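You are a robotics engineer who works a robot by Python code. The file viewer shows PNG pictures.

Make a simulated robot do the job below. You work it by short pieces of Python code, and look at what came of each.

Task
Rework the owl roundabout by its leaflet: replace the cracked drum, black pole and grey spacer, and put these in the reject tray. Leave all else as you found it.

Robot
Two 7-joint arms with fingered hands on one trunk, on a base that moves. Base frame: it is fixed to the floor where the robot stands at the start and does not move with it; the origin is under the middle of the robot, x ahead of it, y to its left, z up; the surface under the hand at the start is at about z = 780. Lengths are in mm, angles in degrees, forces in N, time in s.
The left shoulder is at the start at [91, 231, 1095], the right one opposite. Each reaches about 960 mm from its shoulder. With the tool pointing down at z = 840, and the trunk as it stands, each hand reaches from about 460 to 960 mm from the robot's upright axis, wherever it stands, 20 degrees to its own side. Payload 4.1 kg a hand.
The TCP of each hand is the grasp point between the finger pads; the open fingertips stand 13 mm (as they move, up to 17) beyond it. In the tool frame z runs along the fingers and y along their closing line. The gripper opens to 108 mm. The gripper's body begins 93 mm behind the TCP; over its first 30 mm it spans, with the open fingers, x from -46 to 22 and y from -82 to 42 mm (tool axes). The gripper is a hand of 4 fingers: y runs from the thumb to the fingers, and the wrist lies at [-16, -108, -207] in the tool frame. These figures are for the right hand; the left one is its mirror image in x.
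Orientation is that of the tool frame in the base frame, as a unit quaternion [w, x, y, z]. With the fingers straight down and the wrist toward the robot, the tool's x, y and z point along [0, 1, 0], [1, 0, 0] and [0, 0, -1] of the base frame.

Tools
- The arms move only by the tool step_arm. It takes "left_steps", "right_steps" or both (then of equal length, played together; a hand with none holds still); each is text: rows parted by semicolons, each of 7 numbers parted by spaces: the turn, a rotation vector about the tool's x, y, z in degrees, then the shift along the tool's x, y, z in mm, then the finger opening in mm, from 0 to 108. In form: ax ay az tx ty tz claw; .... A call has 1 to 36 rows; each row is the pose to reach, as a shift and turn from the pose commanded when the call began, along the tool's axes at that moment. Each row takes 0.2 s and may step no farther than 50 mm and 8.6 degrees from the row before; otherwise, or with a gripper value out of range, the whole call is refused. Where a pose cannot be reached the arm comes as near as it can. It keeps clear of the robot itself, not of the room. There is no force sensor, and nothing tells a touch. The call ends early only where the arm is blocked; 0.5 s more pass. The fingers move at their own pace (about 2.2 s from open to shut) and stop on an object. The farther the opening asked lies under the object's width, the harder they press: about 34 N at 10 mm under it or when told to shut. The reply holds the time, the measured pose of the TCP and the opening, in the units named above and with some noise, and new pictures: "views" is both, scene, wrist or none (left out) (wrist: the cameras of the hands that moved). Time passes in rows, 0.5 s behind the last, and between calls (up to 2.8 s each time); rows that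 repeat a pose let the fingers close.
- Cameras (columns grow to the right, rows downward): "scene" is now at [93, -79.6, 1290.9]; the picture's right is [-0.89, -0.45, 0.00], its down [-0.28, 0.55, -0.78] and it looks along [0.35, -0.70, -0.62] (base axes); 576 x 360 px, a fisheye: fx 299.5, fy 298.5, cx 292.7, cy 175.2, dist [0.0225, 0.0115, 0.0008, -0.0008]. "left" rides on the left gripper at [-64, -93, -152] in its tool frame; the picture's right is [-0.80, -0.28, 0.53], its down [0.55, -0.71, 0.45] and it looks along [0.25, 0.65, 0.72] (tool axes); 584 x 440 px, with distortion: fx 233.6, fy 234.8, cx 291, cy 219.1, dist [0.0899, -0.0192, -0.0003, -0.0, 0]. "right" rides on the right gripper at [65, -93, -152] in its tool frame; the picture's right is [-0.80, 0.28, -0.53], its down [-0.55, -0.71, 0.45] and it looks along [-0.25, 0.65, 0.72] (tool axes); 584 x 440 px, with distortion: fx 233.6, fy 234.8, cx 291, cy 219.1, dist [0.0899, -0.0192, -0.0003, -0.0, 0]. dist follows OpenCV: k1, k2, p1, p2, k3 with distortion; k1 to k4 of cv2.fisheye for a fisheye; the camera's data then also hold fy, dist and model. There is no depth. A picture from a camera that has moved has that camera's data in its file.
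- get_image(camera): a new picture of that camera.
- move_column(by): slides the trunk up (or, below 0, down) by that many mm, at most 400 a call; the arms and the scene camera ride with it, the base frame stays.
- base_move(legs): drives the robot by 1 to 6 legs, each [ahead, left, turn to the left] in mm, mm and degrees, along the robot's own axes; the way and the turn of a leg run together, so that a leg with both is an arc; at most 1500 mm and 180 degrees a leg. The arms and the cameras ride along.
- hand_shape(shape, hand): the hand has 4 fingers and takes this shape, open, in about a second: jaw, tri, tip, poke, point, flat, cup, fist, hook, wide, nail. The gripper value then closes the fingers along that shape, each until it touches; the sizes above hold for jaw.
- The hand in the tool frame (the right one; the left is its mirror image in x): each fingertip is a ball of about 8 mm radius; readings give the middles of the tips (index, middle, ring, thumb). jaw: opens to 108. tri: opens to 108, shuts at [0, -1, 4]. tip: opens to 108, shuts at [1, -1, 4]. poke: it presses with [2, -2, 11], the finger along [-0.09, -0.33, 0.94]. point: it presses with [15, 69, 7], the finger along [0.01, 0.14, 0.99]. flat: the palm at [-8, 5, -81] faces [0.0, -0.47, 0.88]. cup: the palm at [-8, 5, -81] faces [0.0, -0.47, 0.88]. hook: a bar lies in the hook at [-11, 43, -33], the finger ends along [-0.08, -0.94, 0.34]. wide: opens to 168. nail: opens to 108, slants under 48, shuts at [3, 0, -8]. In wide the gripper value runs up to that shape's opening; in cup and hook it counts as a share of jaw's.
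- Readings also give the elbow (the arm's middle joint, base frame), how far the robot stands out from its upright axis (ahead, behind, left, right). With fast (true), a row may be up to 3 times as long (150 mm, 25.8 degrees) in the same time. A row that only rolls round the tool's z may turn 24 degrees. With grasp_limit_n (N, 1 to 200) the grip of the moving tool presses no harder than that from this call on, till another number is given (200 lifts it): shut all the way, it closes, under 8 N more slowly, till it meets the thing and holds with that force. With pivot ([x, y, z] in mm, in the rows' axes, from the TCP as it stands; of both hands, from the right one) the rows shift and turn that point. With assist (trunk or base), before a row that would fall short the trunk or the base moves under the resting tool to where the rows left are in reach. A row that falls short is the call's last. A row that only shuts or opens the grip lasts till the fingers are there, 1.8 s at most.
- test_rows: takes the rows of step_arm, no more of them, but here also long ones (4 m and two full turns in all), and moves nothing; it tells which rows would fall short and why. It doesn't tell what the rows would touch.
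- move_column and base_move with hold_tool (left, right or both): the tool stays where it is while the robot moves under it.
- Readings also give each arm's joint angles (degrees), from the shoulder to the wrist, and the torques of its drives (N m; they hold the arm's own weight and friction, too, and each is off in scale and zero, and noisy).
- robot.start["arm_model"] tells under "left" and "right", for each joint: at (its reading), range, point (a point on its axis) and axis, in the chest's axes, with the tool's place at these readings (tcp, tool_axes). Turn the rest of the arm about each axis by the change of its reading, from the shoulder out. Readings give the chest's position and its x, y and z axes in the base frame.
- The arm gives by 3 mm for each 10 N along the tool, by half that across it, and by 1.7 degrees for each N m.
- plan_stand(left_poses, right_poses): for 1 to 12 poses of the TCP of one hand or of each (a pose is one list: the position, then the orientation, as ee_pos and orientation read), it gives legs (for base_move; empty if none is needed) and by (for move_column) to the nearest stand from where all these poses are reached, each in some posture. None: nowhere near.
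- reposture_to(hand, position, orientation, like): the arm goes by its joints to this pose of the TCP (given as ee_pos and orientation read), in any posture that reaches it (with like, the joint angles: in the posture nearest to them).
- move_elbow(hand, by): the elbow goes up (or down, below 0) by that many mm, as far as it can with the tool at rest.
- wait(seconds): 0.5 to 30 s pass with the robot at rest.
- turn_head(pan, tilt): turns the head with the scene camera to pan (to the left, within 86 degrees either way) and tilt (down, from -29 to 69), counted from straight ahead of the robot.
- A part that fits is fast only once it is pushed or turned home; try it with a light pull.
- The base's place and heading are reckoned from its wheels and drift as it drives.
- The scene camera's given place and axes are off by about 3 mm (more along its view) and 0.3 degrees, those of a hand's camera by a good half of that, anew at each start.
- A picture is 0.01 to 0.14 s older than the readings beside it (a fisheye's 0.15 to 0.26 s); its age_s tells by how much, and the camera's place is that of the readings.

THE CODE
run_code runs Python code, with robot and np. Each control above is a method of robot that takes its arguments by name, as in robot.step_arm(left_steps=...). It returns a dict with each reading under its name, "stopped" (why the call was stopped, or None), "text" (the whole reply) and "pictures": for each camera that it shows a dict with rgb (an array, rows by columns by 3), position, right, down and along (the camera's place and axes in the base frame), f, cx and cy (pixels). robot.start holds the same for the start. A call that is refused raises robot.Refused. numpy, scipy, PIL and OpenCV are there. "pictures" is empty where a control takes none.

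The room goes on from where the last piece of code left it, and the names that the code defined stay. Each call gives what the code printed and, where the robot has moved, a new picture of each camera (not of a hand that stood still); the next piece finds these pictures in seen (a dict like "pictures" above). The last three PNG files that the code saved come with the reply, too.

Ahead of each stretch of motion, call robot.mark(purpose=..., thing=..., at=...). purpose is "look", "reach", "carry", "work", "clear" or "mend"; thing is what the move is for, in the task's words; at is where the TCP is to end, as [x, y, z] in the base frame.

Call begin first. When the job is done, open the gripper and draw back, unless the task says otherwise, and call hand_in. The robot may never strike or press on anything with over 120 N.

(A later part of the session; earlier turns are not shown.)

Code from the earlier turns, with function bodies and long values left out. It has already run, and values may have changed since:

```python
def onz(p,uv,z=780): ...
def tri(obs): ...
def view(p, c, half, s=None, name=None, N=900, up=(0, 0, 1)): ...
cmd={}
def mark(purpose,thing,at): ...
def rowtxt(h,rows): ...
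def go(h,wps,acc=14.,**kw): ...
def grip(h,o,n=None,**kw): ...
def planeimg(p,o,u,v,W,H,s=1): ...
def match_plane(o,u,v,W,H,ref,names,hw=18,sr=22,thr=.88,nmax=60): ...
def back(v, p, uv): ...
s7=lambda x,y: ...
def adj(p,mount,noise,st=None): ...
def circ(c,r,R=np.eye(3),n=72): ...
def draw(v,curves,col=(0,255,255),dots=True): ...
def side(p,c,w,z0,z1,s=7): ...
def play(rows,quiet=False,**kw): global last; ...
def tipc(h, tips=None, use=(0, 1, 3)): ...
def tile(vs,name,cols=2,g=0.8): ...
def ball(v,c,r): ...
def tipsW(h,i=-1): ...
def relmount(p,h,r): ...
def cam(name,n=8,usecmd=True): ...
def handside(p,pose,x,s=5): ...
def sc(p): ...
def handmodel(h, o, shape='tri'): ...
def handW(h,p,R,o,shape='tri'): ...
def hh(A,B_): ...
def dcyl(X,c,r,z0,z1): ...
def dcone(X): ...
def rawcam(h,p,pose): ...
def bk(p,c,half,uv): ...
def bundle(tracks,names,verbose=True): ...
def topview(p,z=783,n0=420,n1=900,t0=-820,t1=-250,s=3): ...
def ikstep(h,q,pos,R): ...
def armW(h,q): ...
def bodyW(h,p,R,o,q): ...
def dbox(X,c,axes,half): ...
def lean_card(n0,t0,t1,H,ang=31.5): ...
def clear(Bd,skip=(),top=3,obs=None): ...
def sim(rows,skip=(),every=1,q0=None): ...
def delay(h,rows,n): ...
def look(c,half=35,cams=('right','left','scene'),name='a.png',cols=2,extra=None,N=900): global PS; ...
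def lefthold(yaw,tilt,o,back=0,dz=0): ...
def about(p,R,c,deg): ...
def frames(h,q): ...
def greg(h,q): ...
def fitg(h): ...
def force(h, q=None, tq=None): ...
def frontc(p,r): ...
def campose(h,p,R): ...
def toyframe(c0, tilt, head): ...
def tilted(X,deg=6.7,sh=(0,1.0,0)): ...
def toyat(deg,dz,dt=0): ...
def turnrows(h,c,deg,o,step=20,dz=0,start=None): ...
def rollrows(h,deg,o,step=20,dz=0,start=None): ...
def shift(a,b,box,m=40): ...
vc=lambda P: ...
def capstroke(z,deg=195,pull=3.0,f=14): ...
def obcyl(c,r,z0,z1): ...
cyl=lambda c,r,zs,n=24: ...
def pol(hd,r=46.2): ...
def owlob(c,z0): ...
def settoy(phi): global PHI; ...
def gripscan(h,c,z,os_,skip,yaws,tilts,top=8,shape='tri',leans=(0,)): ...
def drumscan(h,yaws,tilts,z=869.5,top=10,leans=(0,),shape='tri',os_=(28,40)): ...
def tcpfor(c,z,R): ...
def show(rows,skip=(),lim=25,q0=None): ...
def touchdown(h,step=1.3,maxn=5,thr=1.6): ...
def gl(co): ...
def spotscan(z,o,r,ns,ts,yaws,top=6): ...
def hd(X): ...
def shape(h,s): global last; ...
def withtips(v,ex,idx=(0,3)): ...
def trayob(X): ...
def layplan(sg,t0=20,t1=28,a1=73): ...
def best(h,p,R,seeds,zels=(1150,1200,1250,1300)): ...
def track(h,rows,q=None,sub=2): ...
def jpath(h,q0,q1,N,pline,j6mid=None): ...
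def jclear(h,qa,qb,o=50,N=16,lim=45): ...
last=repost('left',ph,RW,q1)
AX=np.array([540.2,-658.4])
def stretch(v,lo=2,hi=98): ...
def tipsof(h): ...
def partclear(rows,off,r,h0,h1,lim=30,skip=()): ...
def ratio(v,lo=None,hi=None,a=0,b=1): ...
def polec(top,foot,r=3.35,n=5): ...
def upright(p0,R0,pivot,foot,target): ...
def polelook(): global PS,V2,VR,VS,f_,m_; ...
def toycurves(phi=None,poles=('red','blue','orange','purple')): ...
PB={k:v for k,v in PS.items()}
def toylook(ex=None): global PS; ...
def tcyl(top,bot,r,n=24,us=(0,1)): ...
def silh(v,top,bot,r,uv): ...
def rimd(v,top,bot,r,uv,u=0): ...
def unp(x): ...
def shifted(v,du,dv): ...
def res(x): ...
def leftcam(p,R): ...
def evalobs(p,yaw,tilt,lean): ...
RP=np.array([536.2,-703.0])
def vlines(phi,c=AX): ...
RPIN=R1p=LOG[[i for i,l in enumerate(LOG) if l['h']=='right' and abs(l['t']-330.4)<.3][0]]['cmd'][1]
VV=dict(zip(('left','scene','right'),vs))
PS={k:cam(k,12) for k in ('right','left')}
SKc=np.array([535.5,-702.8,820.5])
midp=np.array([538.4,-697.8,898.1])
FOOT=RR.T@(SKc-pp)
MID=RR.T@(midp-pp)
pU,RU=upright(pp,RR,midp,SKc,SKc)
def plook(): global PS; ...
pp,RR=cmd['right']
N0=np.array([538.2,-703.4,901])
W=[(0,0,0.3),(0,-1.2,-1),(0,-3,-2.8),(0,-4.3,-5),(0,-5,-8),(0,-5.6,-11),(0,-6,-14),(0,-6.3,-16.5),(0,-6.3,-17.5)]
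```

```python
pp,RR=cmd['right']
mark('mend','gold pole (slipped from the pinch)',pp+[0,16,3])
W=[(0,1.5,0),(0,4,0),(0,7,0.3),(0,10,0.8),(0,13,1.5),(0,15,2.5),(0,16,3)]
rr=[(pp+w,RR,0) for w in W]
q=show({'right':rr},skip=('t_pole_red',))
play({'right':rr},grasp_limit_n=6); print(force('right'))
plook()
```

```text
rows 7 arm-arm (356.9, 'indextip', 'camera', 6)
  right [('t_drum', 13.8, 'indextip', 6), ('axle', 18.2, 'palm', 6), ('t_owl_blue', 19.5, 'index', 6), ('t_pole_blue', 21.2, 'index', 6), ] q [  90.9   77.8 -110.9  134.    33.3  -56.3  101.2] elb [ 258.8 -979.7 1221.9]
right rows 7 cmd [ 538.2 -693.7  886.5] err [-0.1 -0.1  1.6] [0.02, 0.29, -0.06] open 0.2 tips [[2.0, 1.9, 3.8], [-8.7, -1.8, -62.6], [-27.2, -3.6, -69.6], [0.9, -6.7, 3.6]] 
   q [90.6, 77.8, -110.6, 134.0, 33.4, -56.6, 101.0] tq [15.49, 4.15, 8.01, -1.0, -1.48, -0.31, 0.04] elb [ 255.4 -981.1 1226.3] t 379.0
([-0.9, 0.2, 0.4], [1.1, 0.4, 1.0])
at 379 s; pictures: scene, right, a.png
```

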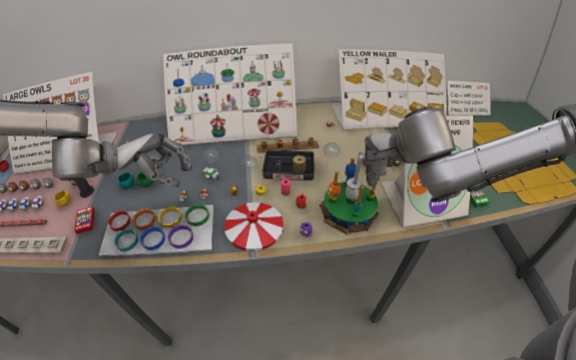

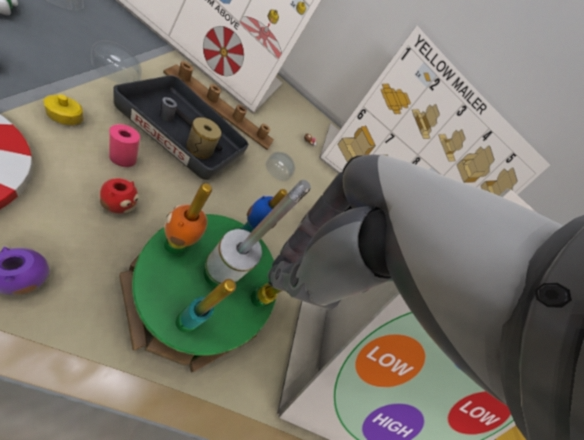

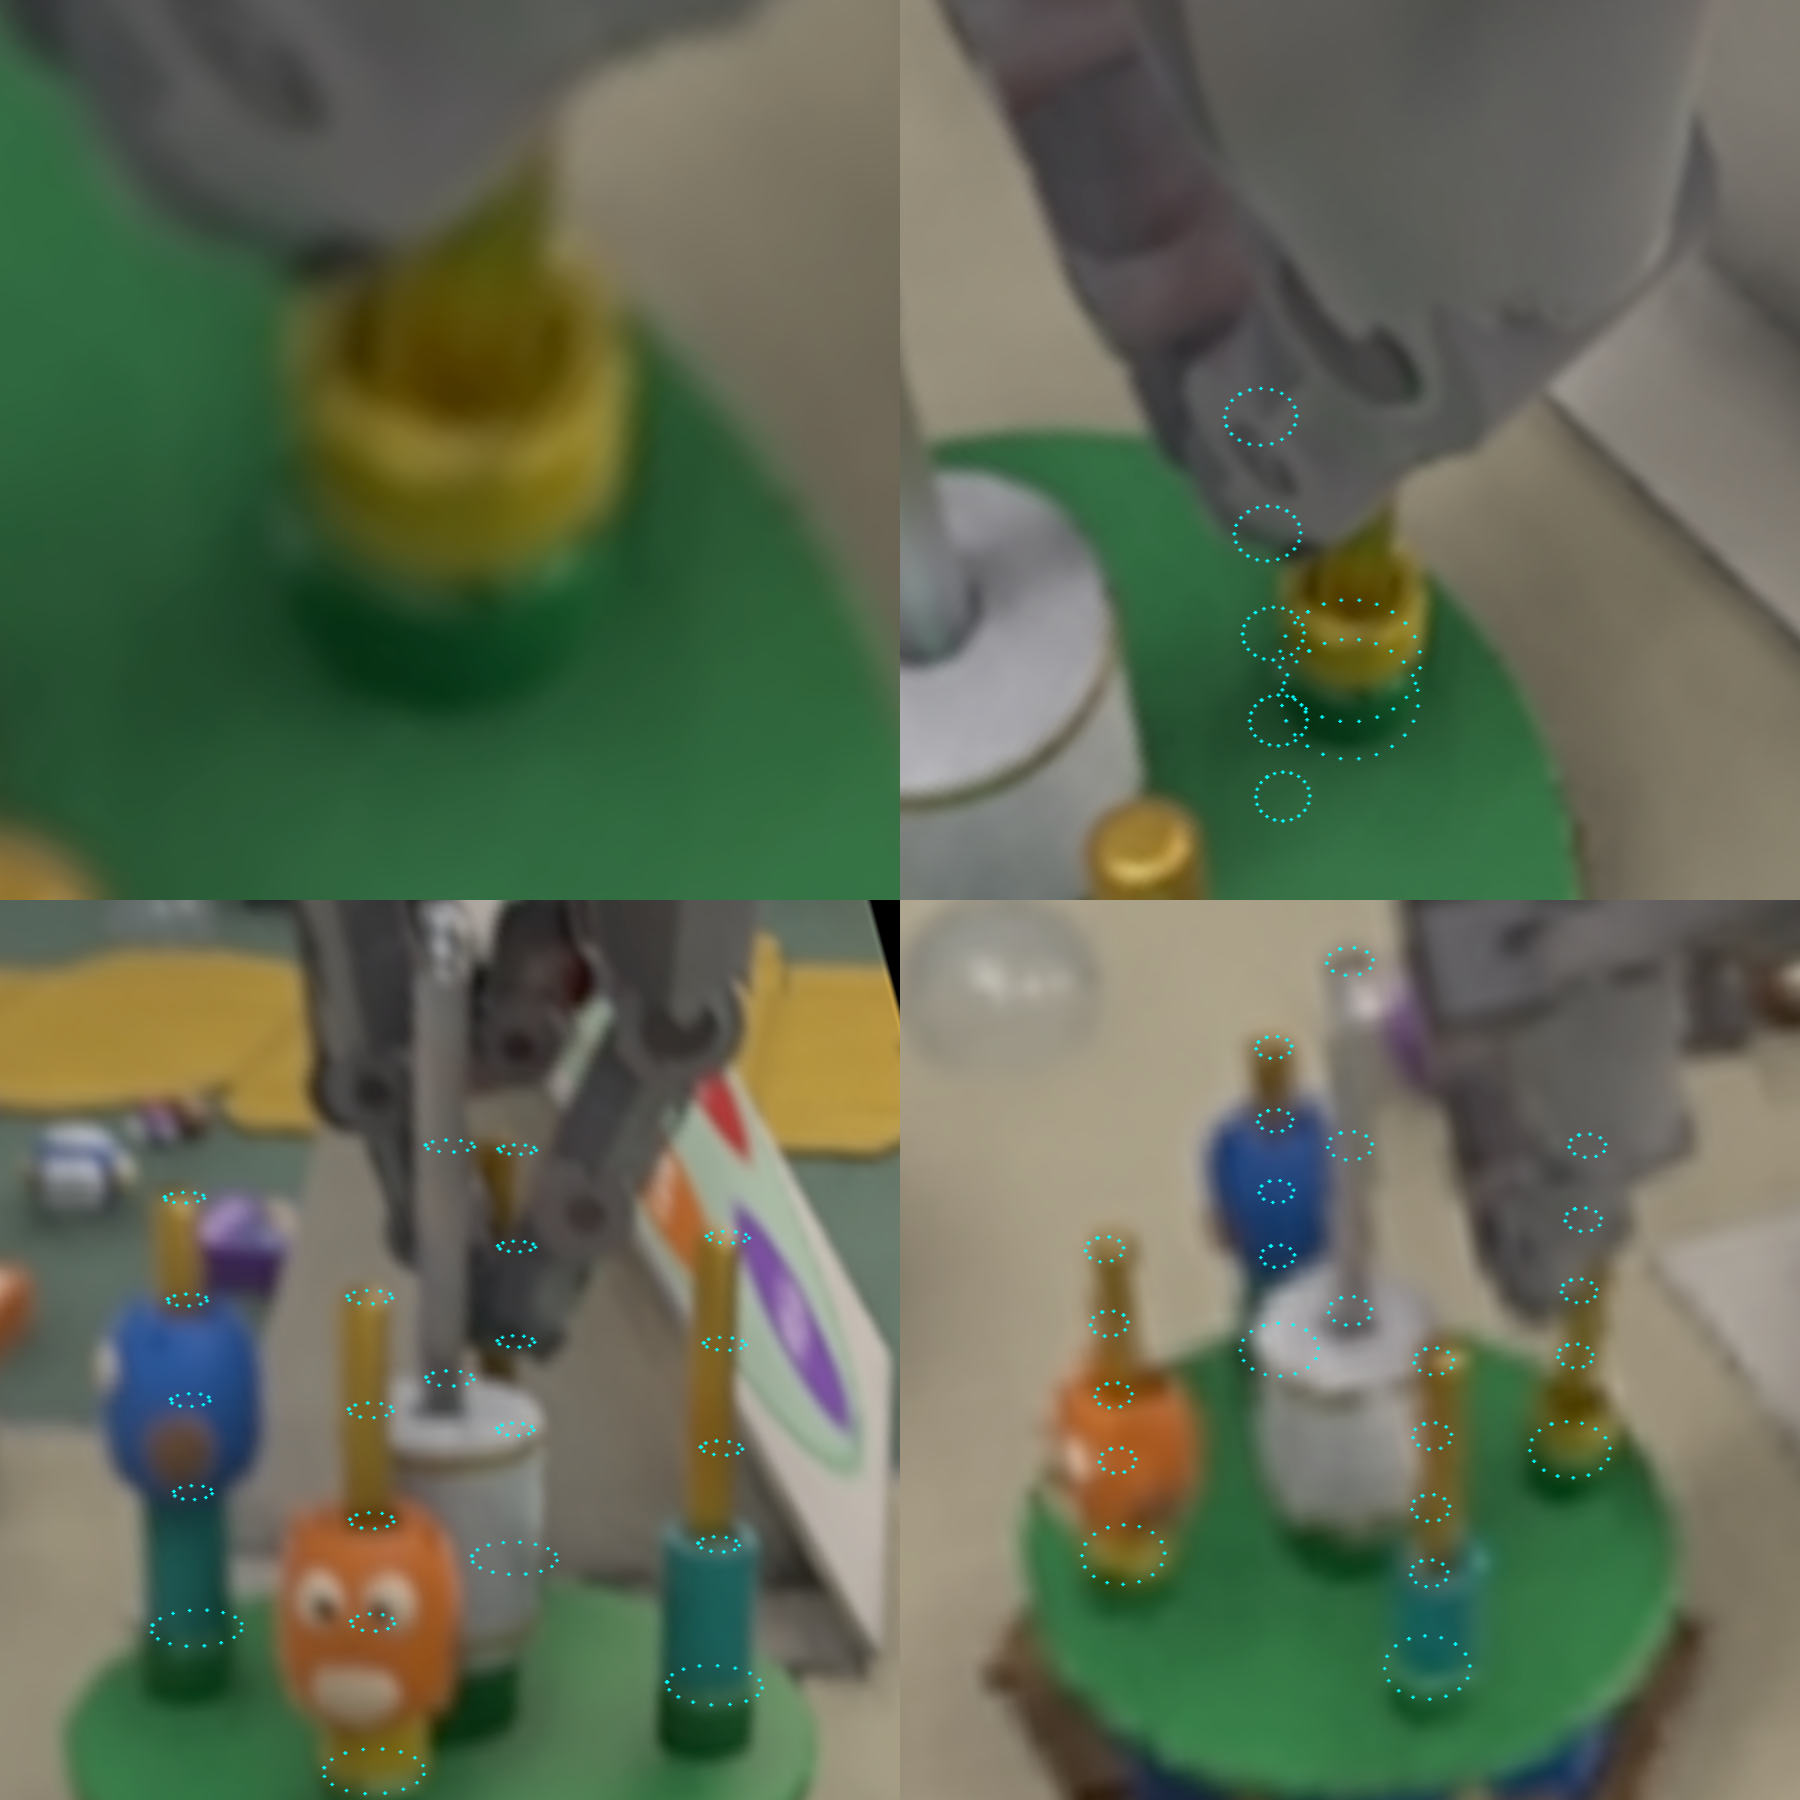

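```python
Ln=cam('left',48); vA=VV['left']; vB=view(Ln,np.r_[AX,885],75)
def prof(v,y0,y1,x0,x1,f): 
    im=v['rgb'][y0:y1,x0:x1].astype(float); return f(im).mean(0)
def shift1(a,b):
    a=np.gradient(a); b=np.gradient(b); ds=np.arange(-12,12.1,.25); x=np.arange(len(a))
    return ds[np.argmax([np.dot(a[14:-14],np.interp(x+d,x,b)[14:-14]) for d in ds])]
rb=lambda im: im[...,0]-im[...,2]; lum=lambda im: im.mean(2); gb=lambda im: im[...,2]-im[...,0]; rg=lambda im: im[...,0]-im[...,1]
for nm,box,f in (('orange pole top',(410,460,310,420),rb),('orange pole low',(540,590,310,420),rb),('orange owl outline',(660,760,240,500),rg),('orange eyes',(690,730,285,435),lum),('orange belly',(775,810,290,420),lum),('orange bead',(845,880,280,450),rb),
                 ('blue pole',(320,380,130,215),rb),('blue owl',(440,520,70,300),gb),('blue wing',(530,570,120,240),gb),('blue spacer',(620,700,110,270),gb),('blue socket',(755,785,110,270),lum),
                 ('purple pole',(520,610,660,770),rb),('purple spacer',(680,760,630,790),gb),('purple socket',(815,850,625,785),lum),('axle',(150,350,395,480),lum),('card',(200,300,560,720),rg)):
    print(nm,shift1(prof(vA,*box,f),prof(vB,*box,f))/6)
tile([vA,vB],'a.png')
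```

```text
orange pole top 0.0
orange pole low 0.16666666666666666
orange owl outline 0.5
orange eyes 0.8333333333333334
orange belly 0.8333333333333334
orange bead 1.3333333333333333
blue pole 0.6666666666666666
blue owl 0.0
blue wing 0.16666666666666666
blue spacer 0.0
blue socket -0.16666666666666666
purple pole -0.16666666666666666
purple spacer -0.3333333333333333
purple socket 0.16666666666666666
axle 2.0
card 1.3333333333333333
at 379 s; pictures: a.png
```

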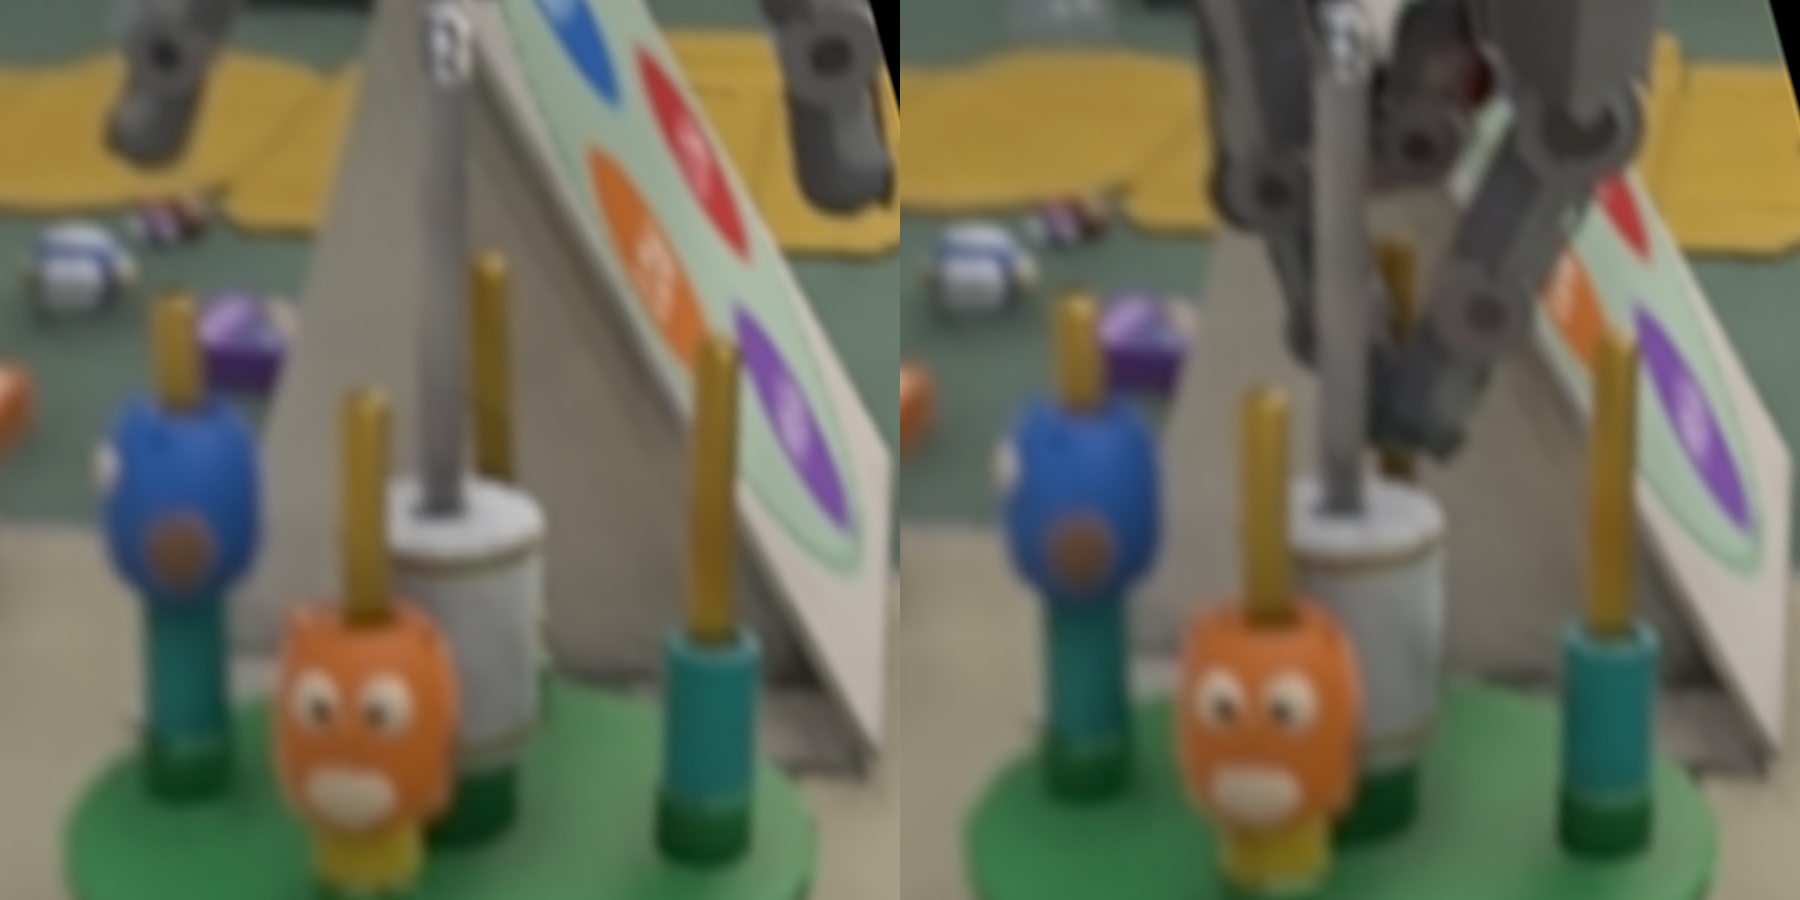

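```python
Rn=cam('right',32)
vs=[view(Rn,np.r_[pol(83.5),872],24,N=600),view(Rn,np.r_[pol(173.5),857],24,N=600),view(Ln,np.r_[pol(83.5),850],45,N=600),view(Ln,np.r_[pol(173.5),860],50,N=600),view(Ln,np.r_[pol(353.5),860],50,N=600),view(Rn,np.r_[AX,865],75,N=600)]
tile(vs,'a.png',3)
```

```text
at 379 s; pictures: a.png
```

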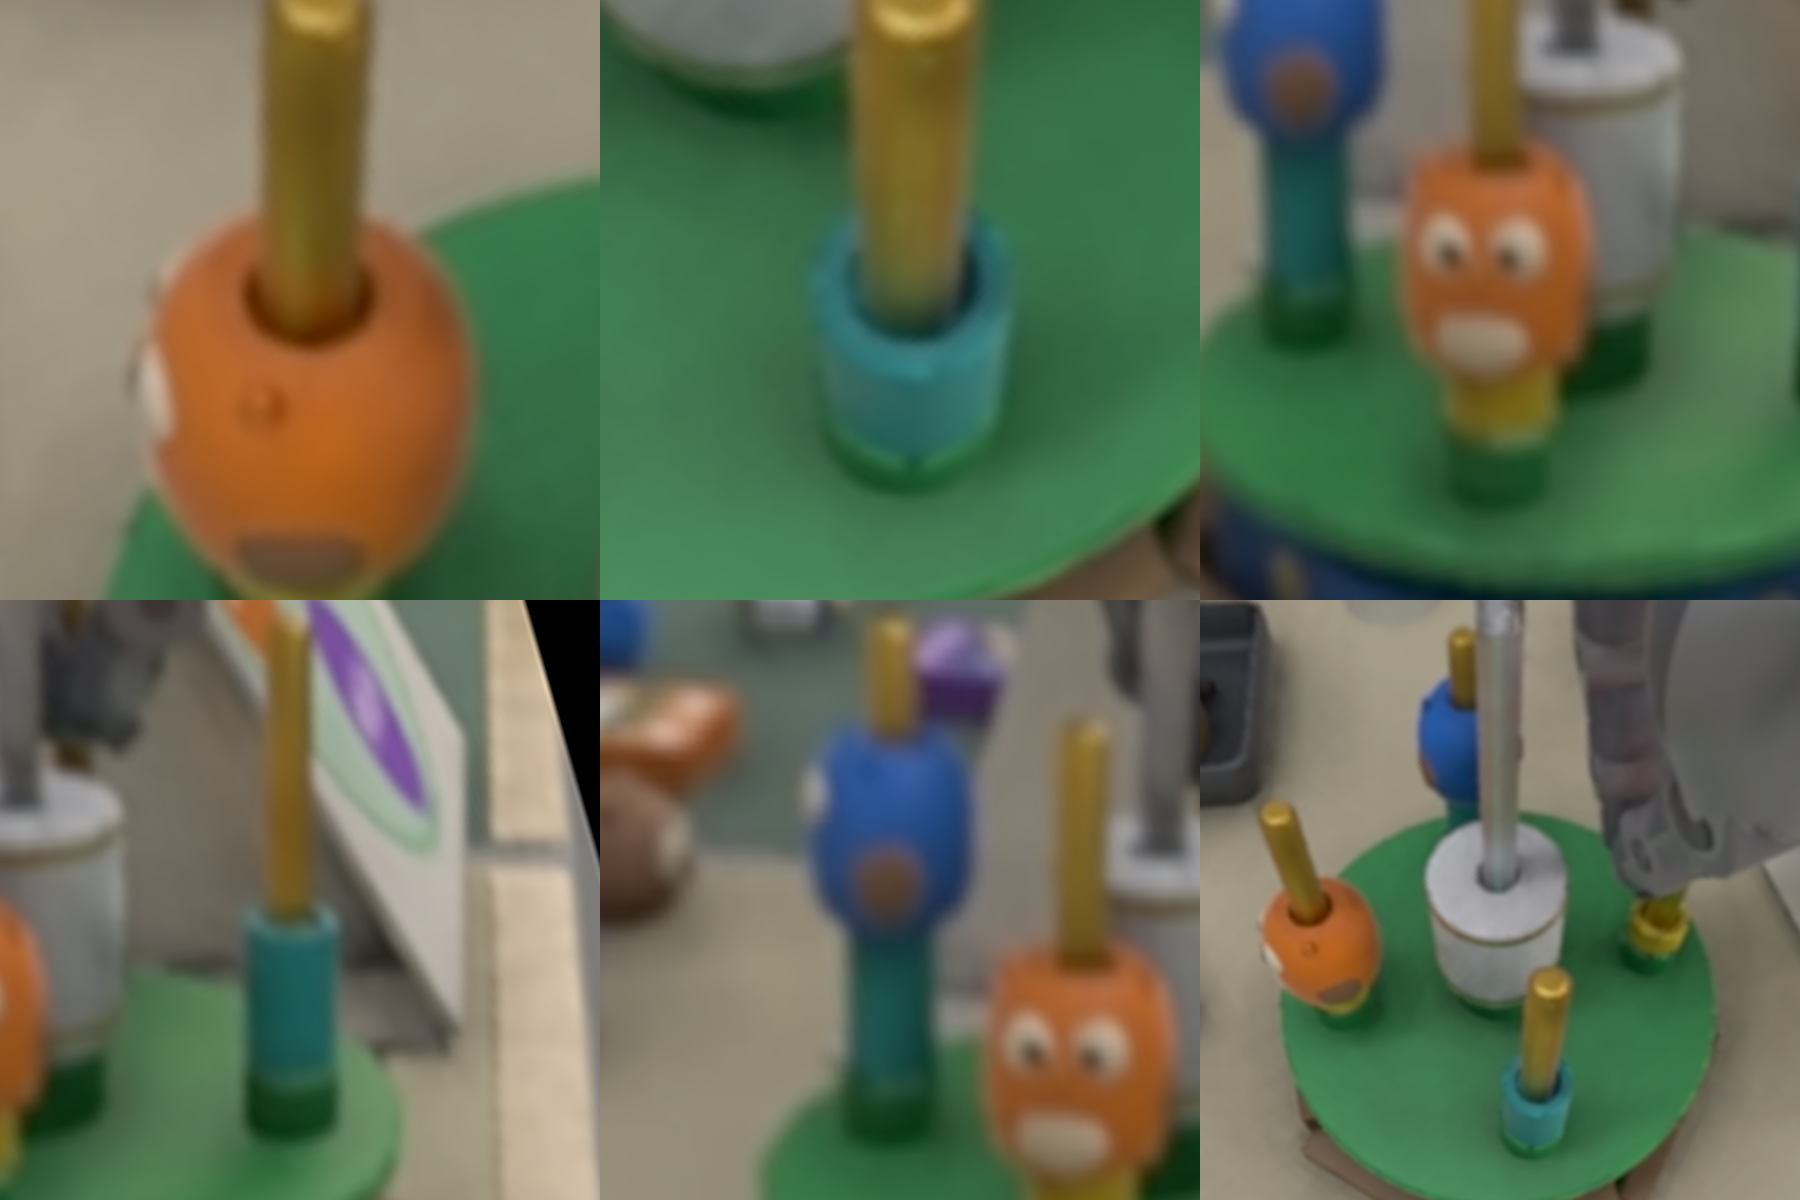

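```python
pp,RR=cmd['right']
mark('mend','gold pole',(540,-708,902))
rr=[(pp+w,RR,26) for w in [(0,0,2),(0.3,-1,6),(0.8,-3,10.5),(1.3,-6,13.5),(1.8,-9,15),(2,-11,15.5)]]
rr=[(pp+[0,0,1],RR,26),(pp+[0,0,3],RR,26),(pp+[0.2,-0.5,6],RR,26),(pp+[0.6,-2,9.5],RR,26),(pp+[1,-5,12.5],RR,26),(pp+[1.5,-9,14.5],RR,26),(pp+[1.8,-12,15.3],RR,26),(pp+[2,-13.5,15.5],RR,26)]
play({'right':rr})
PS={k:cam(k,16) for k in ('right','left','scene')}
VV={'right':view(PS['right'],np.r_[RP,872],45),'left':view(PS['left'],np.r_[AX,885],75),'scene':view(PS['scene'],np.r_[RP,870],55)}
tile([draw(v,vlines(263.5)) for v in VV.values()],'a.png')
```

```text
right rows 8 cmd [ 540.2 -707.2  902. ] err [ 0.7  0.4 -1.1] [0.02, 0.29, -0.06] open 28.2 tips [[-0.2, 21.2, 4.3], [-8.9, -3.9, -51.1], [-27.1, -7.7, -59.8], [-1.0, -22.4, 2.4]] 
   q [92.1, 80.2, -110.2, 133.9, 36.2, -55.2, 97.8] tq [15.31, 4.22, 7.84, -1.26, -1.48, -0.2, 0.05] elb [ 241.5 -987.4 1232.3] t 380.9
at 381 s; pictures: scene, right, a.png
```

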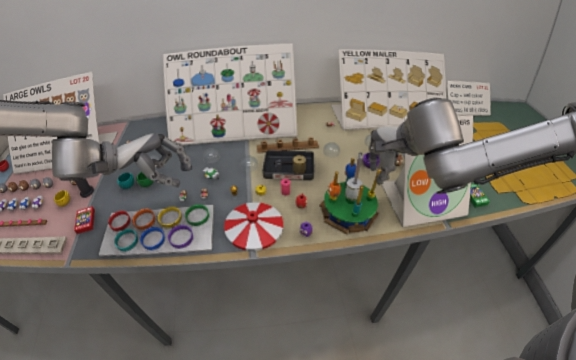

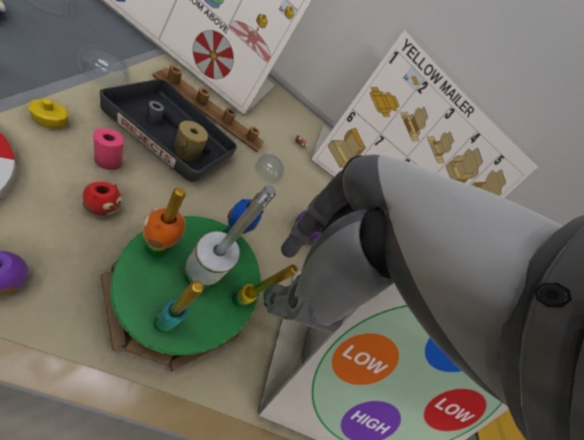

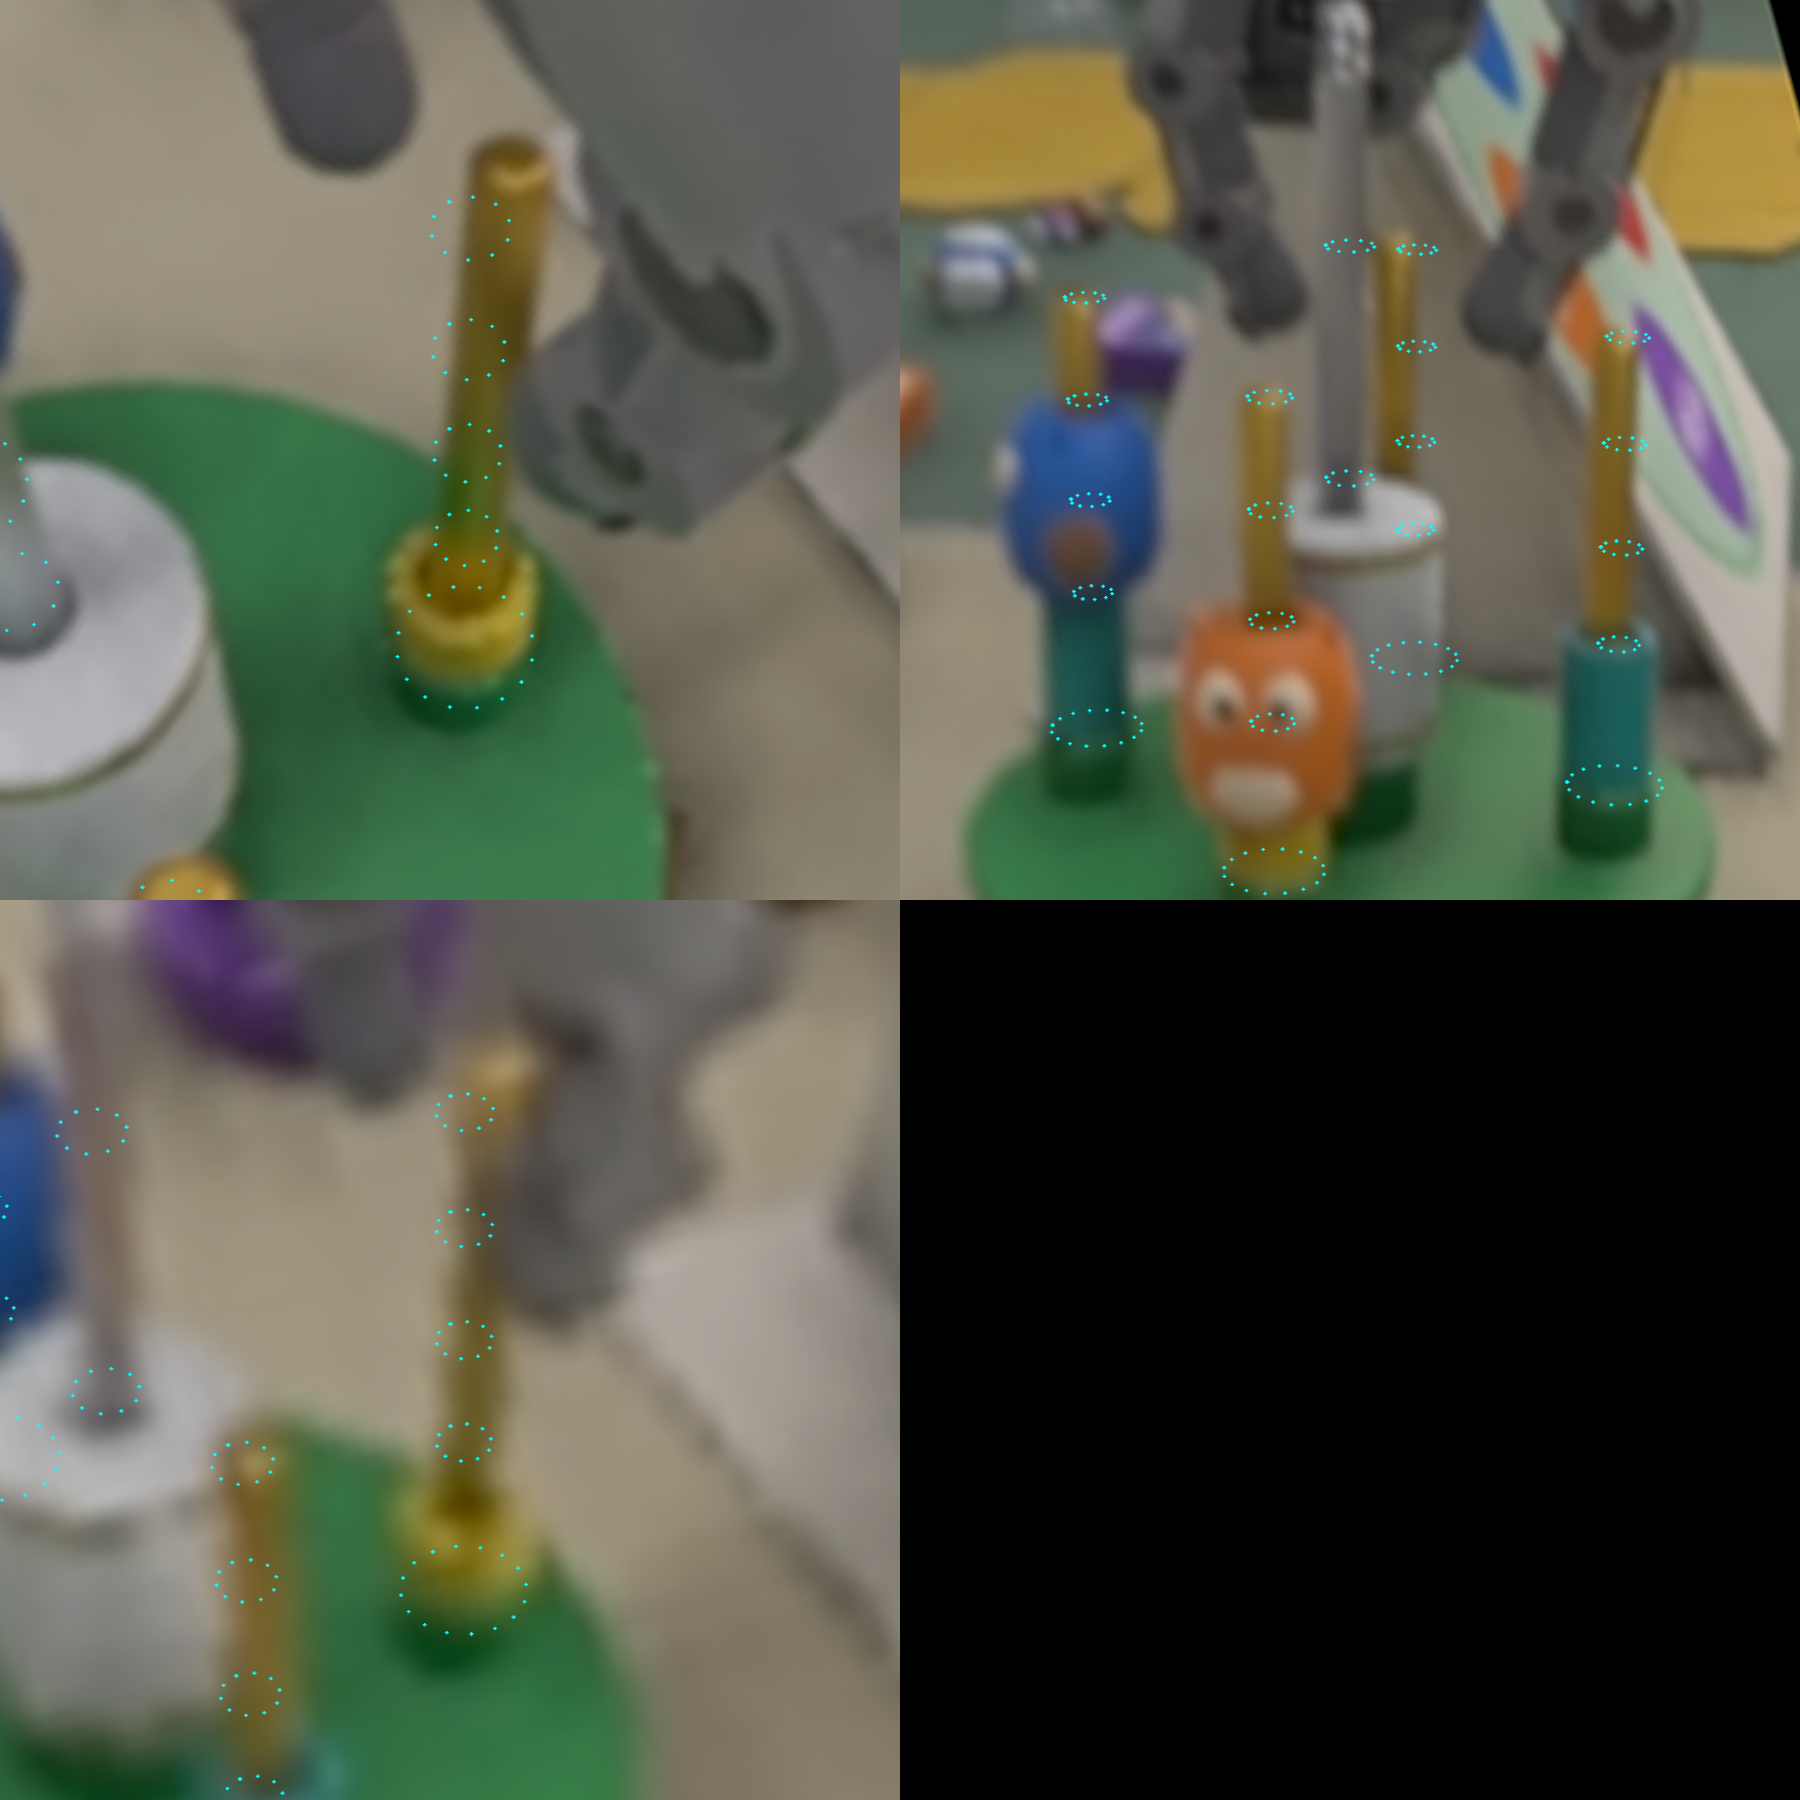

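```python
X,e=tri([(VV['right'],(512,166)),(shifted(VV['scene'],-4,0),(500,170)),(shifted(VV['left'],-6,0),(495,238))]); print('top',X,e)
for z in (907.5,908,908.5): print(onz(VV['right'],(512,166),z))
print('socket',onz(VV['right'],(455,672),820.5))
# the same point in the tool frame, against the time when the pinch held well
pp,RR=cmd['right']; print(RR.T@(onz(VV['right'],(512,166),908)-pp))
```

```text
top [ 538.8 -711.5  908.2] [[3.9, -3.8], [-3.1, 3.4], [-0.1, -0.6]]
[ 539.1 -711.3  907.5]
[ 538.8 -711.1  908. ]
[ 538.4 -710.8  908.5]
socket [ 536.4 -703.9  820.5]
[-3.8 -1.  -6.1]
at 381 s; pictures: none, as the robot has not moved
```

```python
pp,RR=cmd['right']; SKc=np.array([536.4,-703.9,820.5]); TOPc=np.array([538.8,-711.3,908]); d=(TOPc-SKc)/np.linalg.norm(TOPc-SKc)
PM=np.array([0.9,-2.0,3.8]); midp=TOPc-d*11; pg=midp-RR@PM; print(pg)
play({'right':[(pp+(pg-pp)*.6,RR,26),(pg,RR,26),(pg,RR,0)]},grasp_limit_n=6,quiet=True)
if last['right_opening']>7: grip('right',0,6,quiet=True)
print(last['right_opening'],last['right_fingertips'])
PS={k:cam(k,16) for k in ('right',)}
a=view(PS['right'],midp,22)
b=view(PB['right'],PB['right']['tcp'][0]+PB['right']['tcp'][1]@PM,22)
tile([draw(a,polec(TOPc,SKc)),b],'a.png')
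```

```text
[ 540.3 -711.3  900.9]
4.6 [[1.0, 9.5, 4.7], [-9.4, -4.7, -55.7], [-26.8, -7.1, -63.4], [1.2, -10.8, 3.7]]
at 383 s; pictures: scene, right, a.png
```

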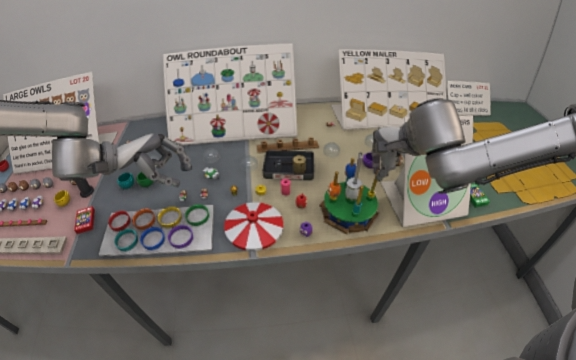

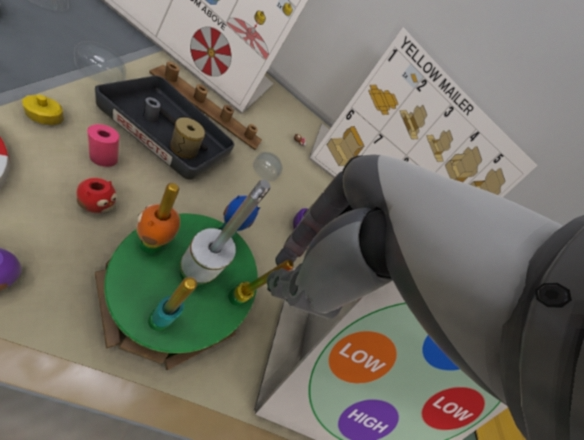

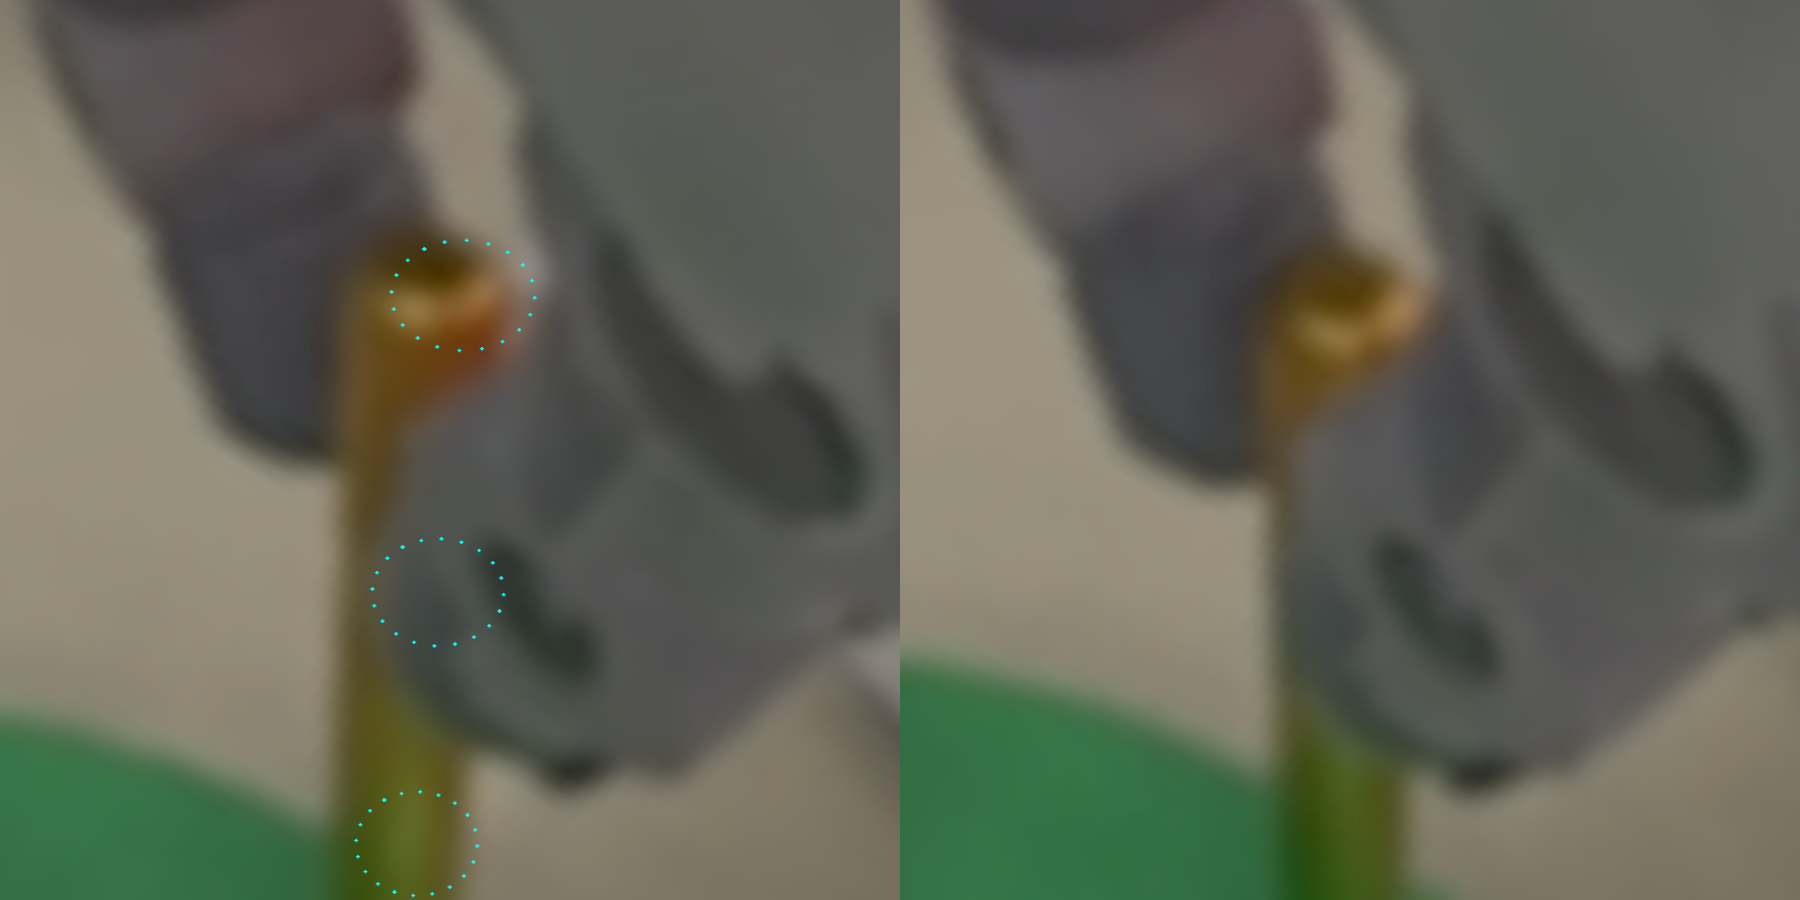

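```python
pp,RR=cmd['right']; MID=np.array([1.1,-0.65,4.2]); m=pp+RR@MID; print(m)
N0=pp+np.r_[SKc[:2]-m[:2],0.3]; print(N0)
FOOT=MID+RR.T@np.array([0,0,820.5-m[2]-.3])
go('right',[dict(p=N0+[0,0,2.5],v=4,b=1.5),dict(p=N0+[0,0,10.5],v=3)],acc=5); print(force('right'))
plook()
```

```text
[ 539.9 -710.2  896.7]
[ 536.8 -705.1  901.2]
right rows 6 cmd [ 536.8 -705.1  911.7] err [-0.   0.6  1.1] [0.02, 0.29, -0.06] open 6.1 tips [[1.6, 8.1, 3.5], [-8.9, -2.1, -62.8], [-27.3, -4.7, -70.9], [1.2, -10.8, 3.7]] 
   q [94.3, 80.7, -111.1, 135.0, 37.5, -55.6, 97.8] tq [15.87, 3.75, 7.95, -1.52, -1.35, -0.22, 0.02] elb [ 237.2 -985.5 1239.9] t 384.9
([0.3, 0.4, -0.3], [1.1, 0.3, 1.0])
at 385 s; pictures: scene, right, a.png
```

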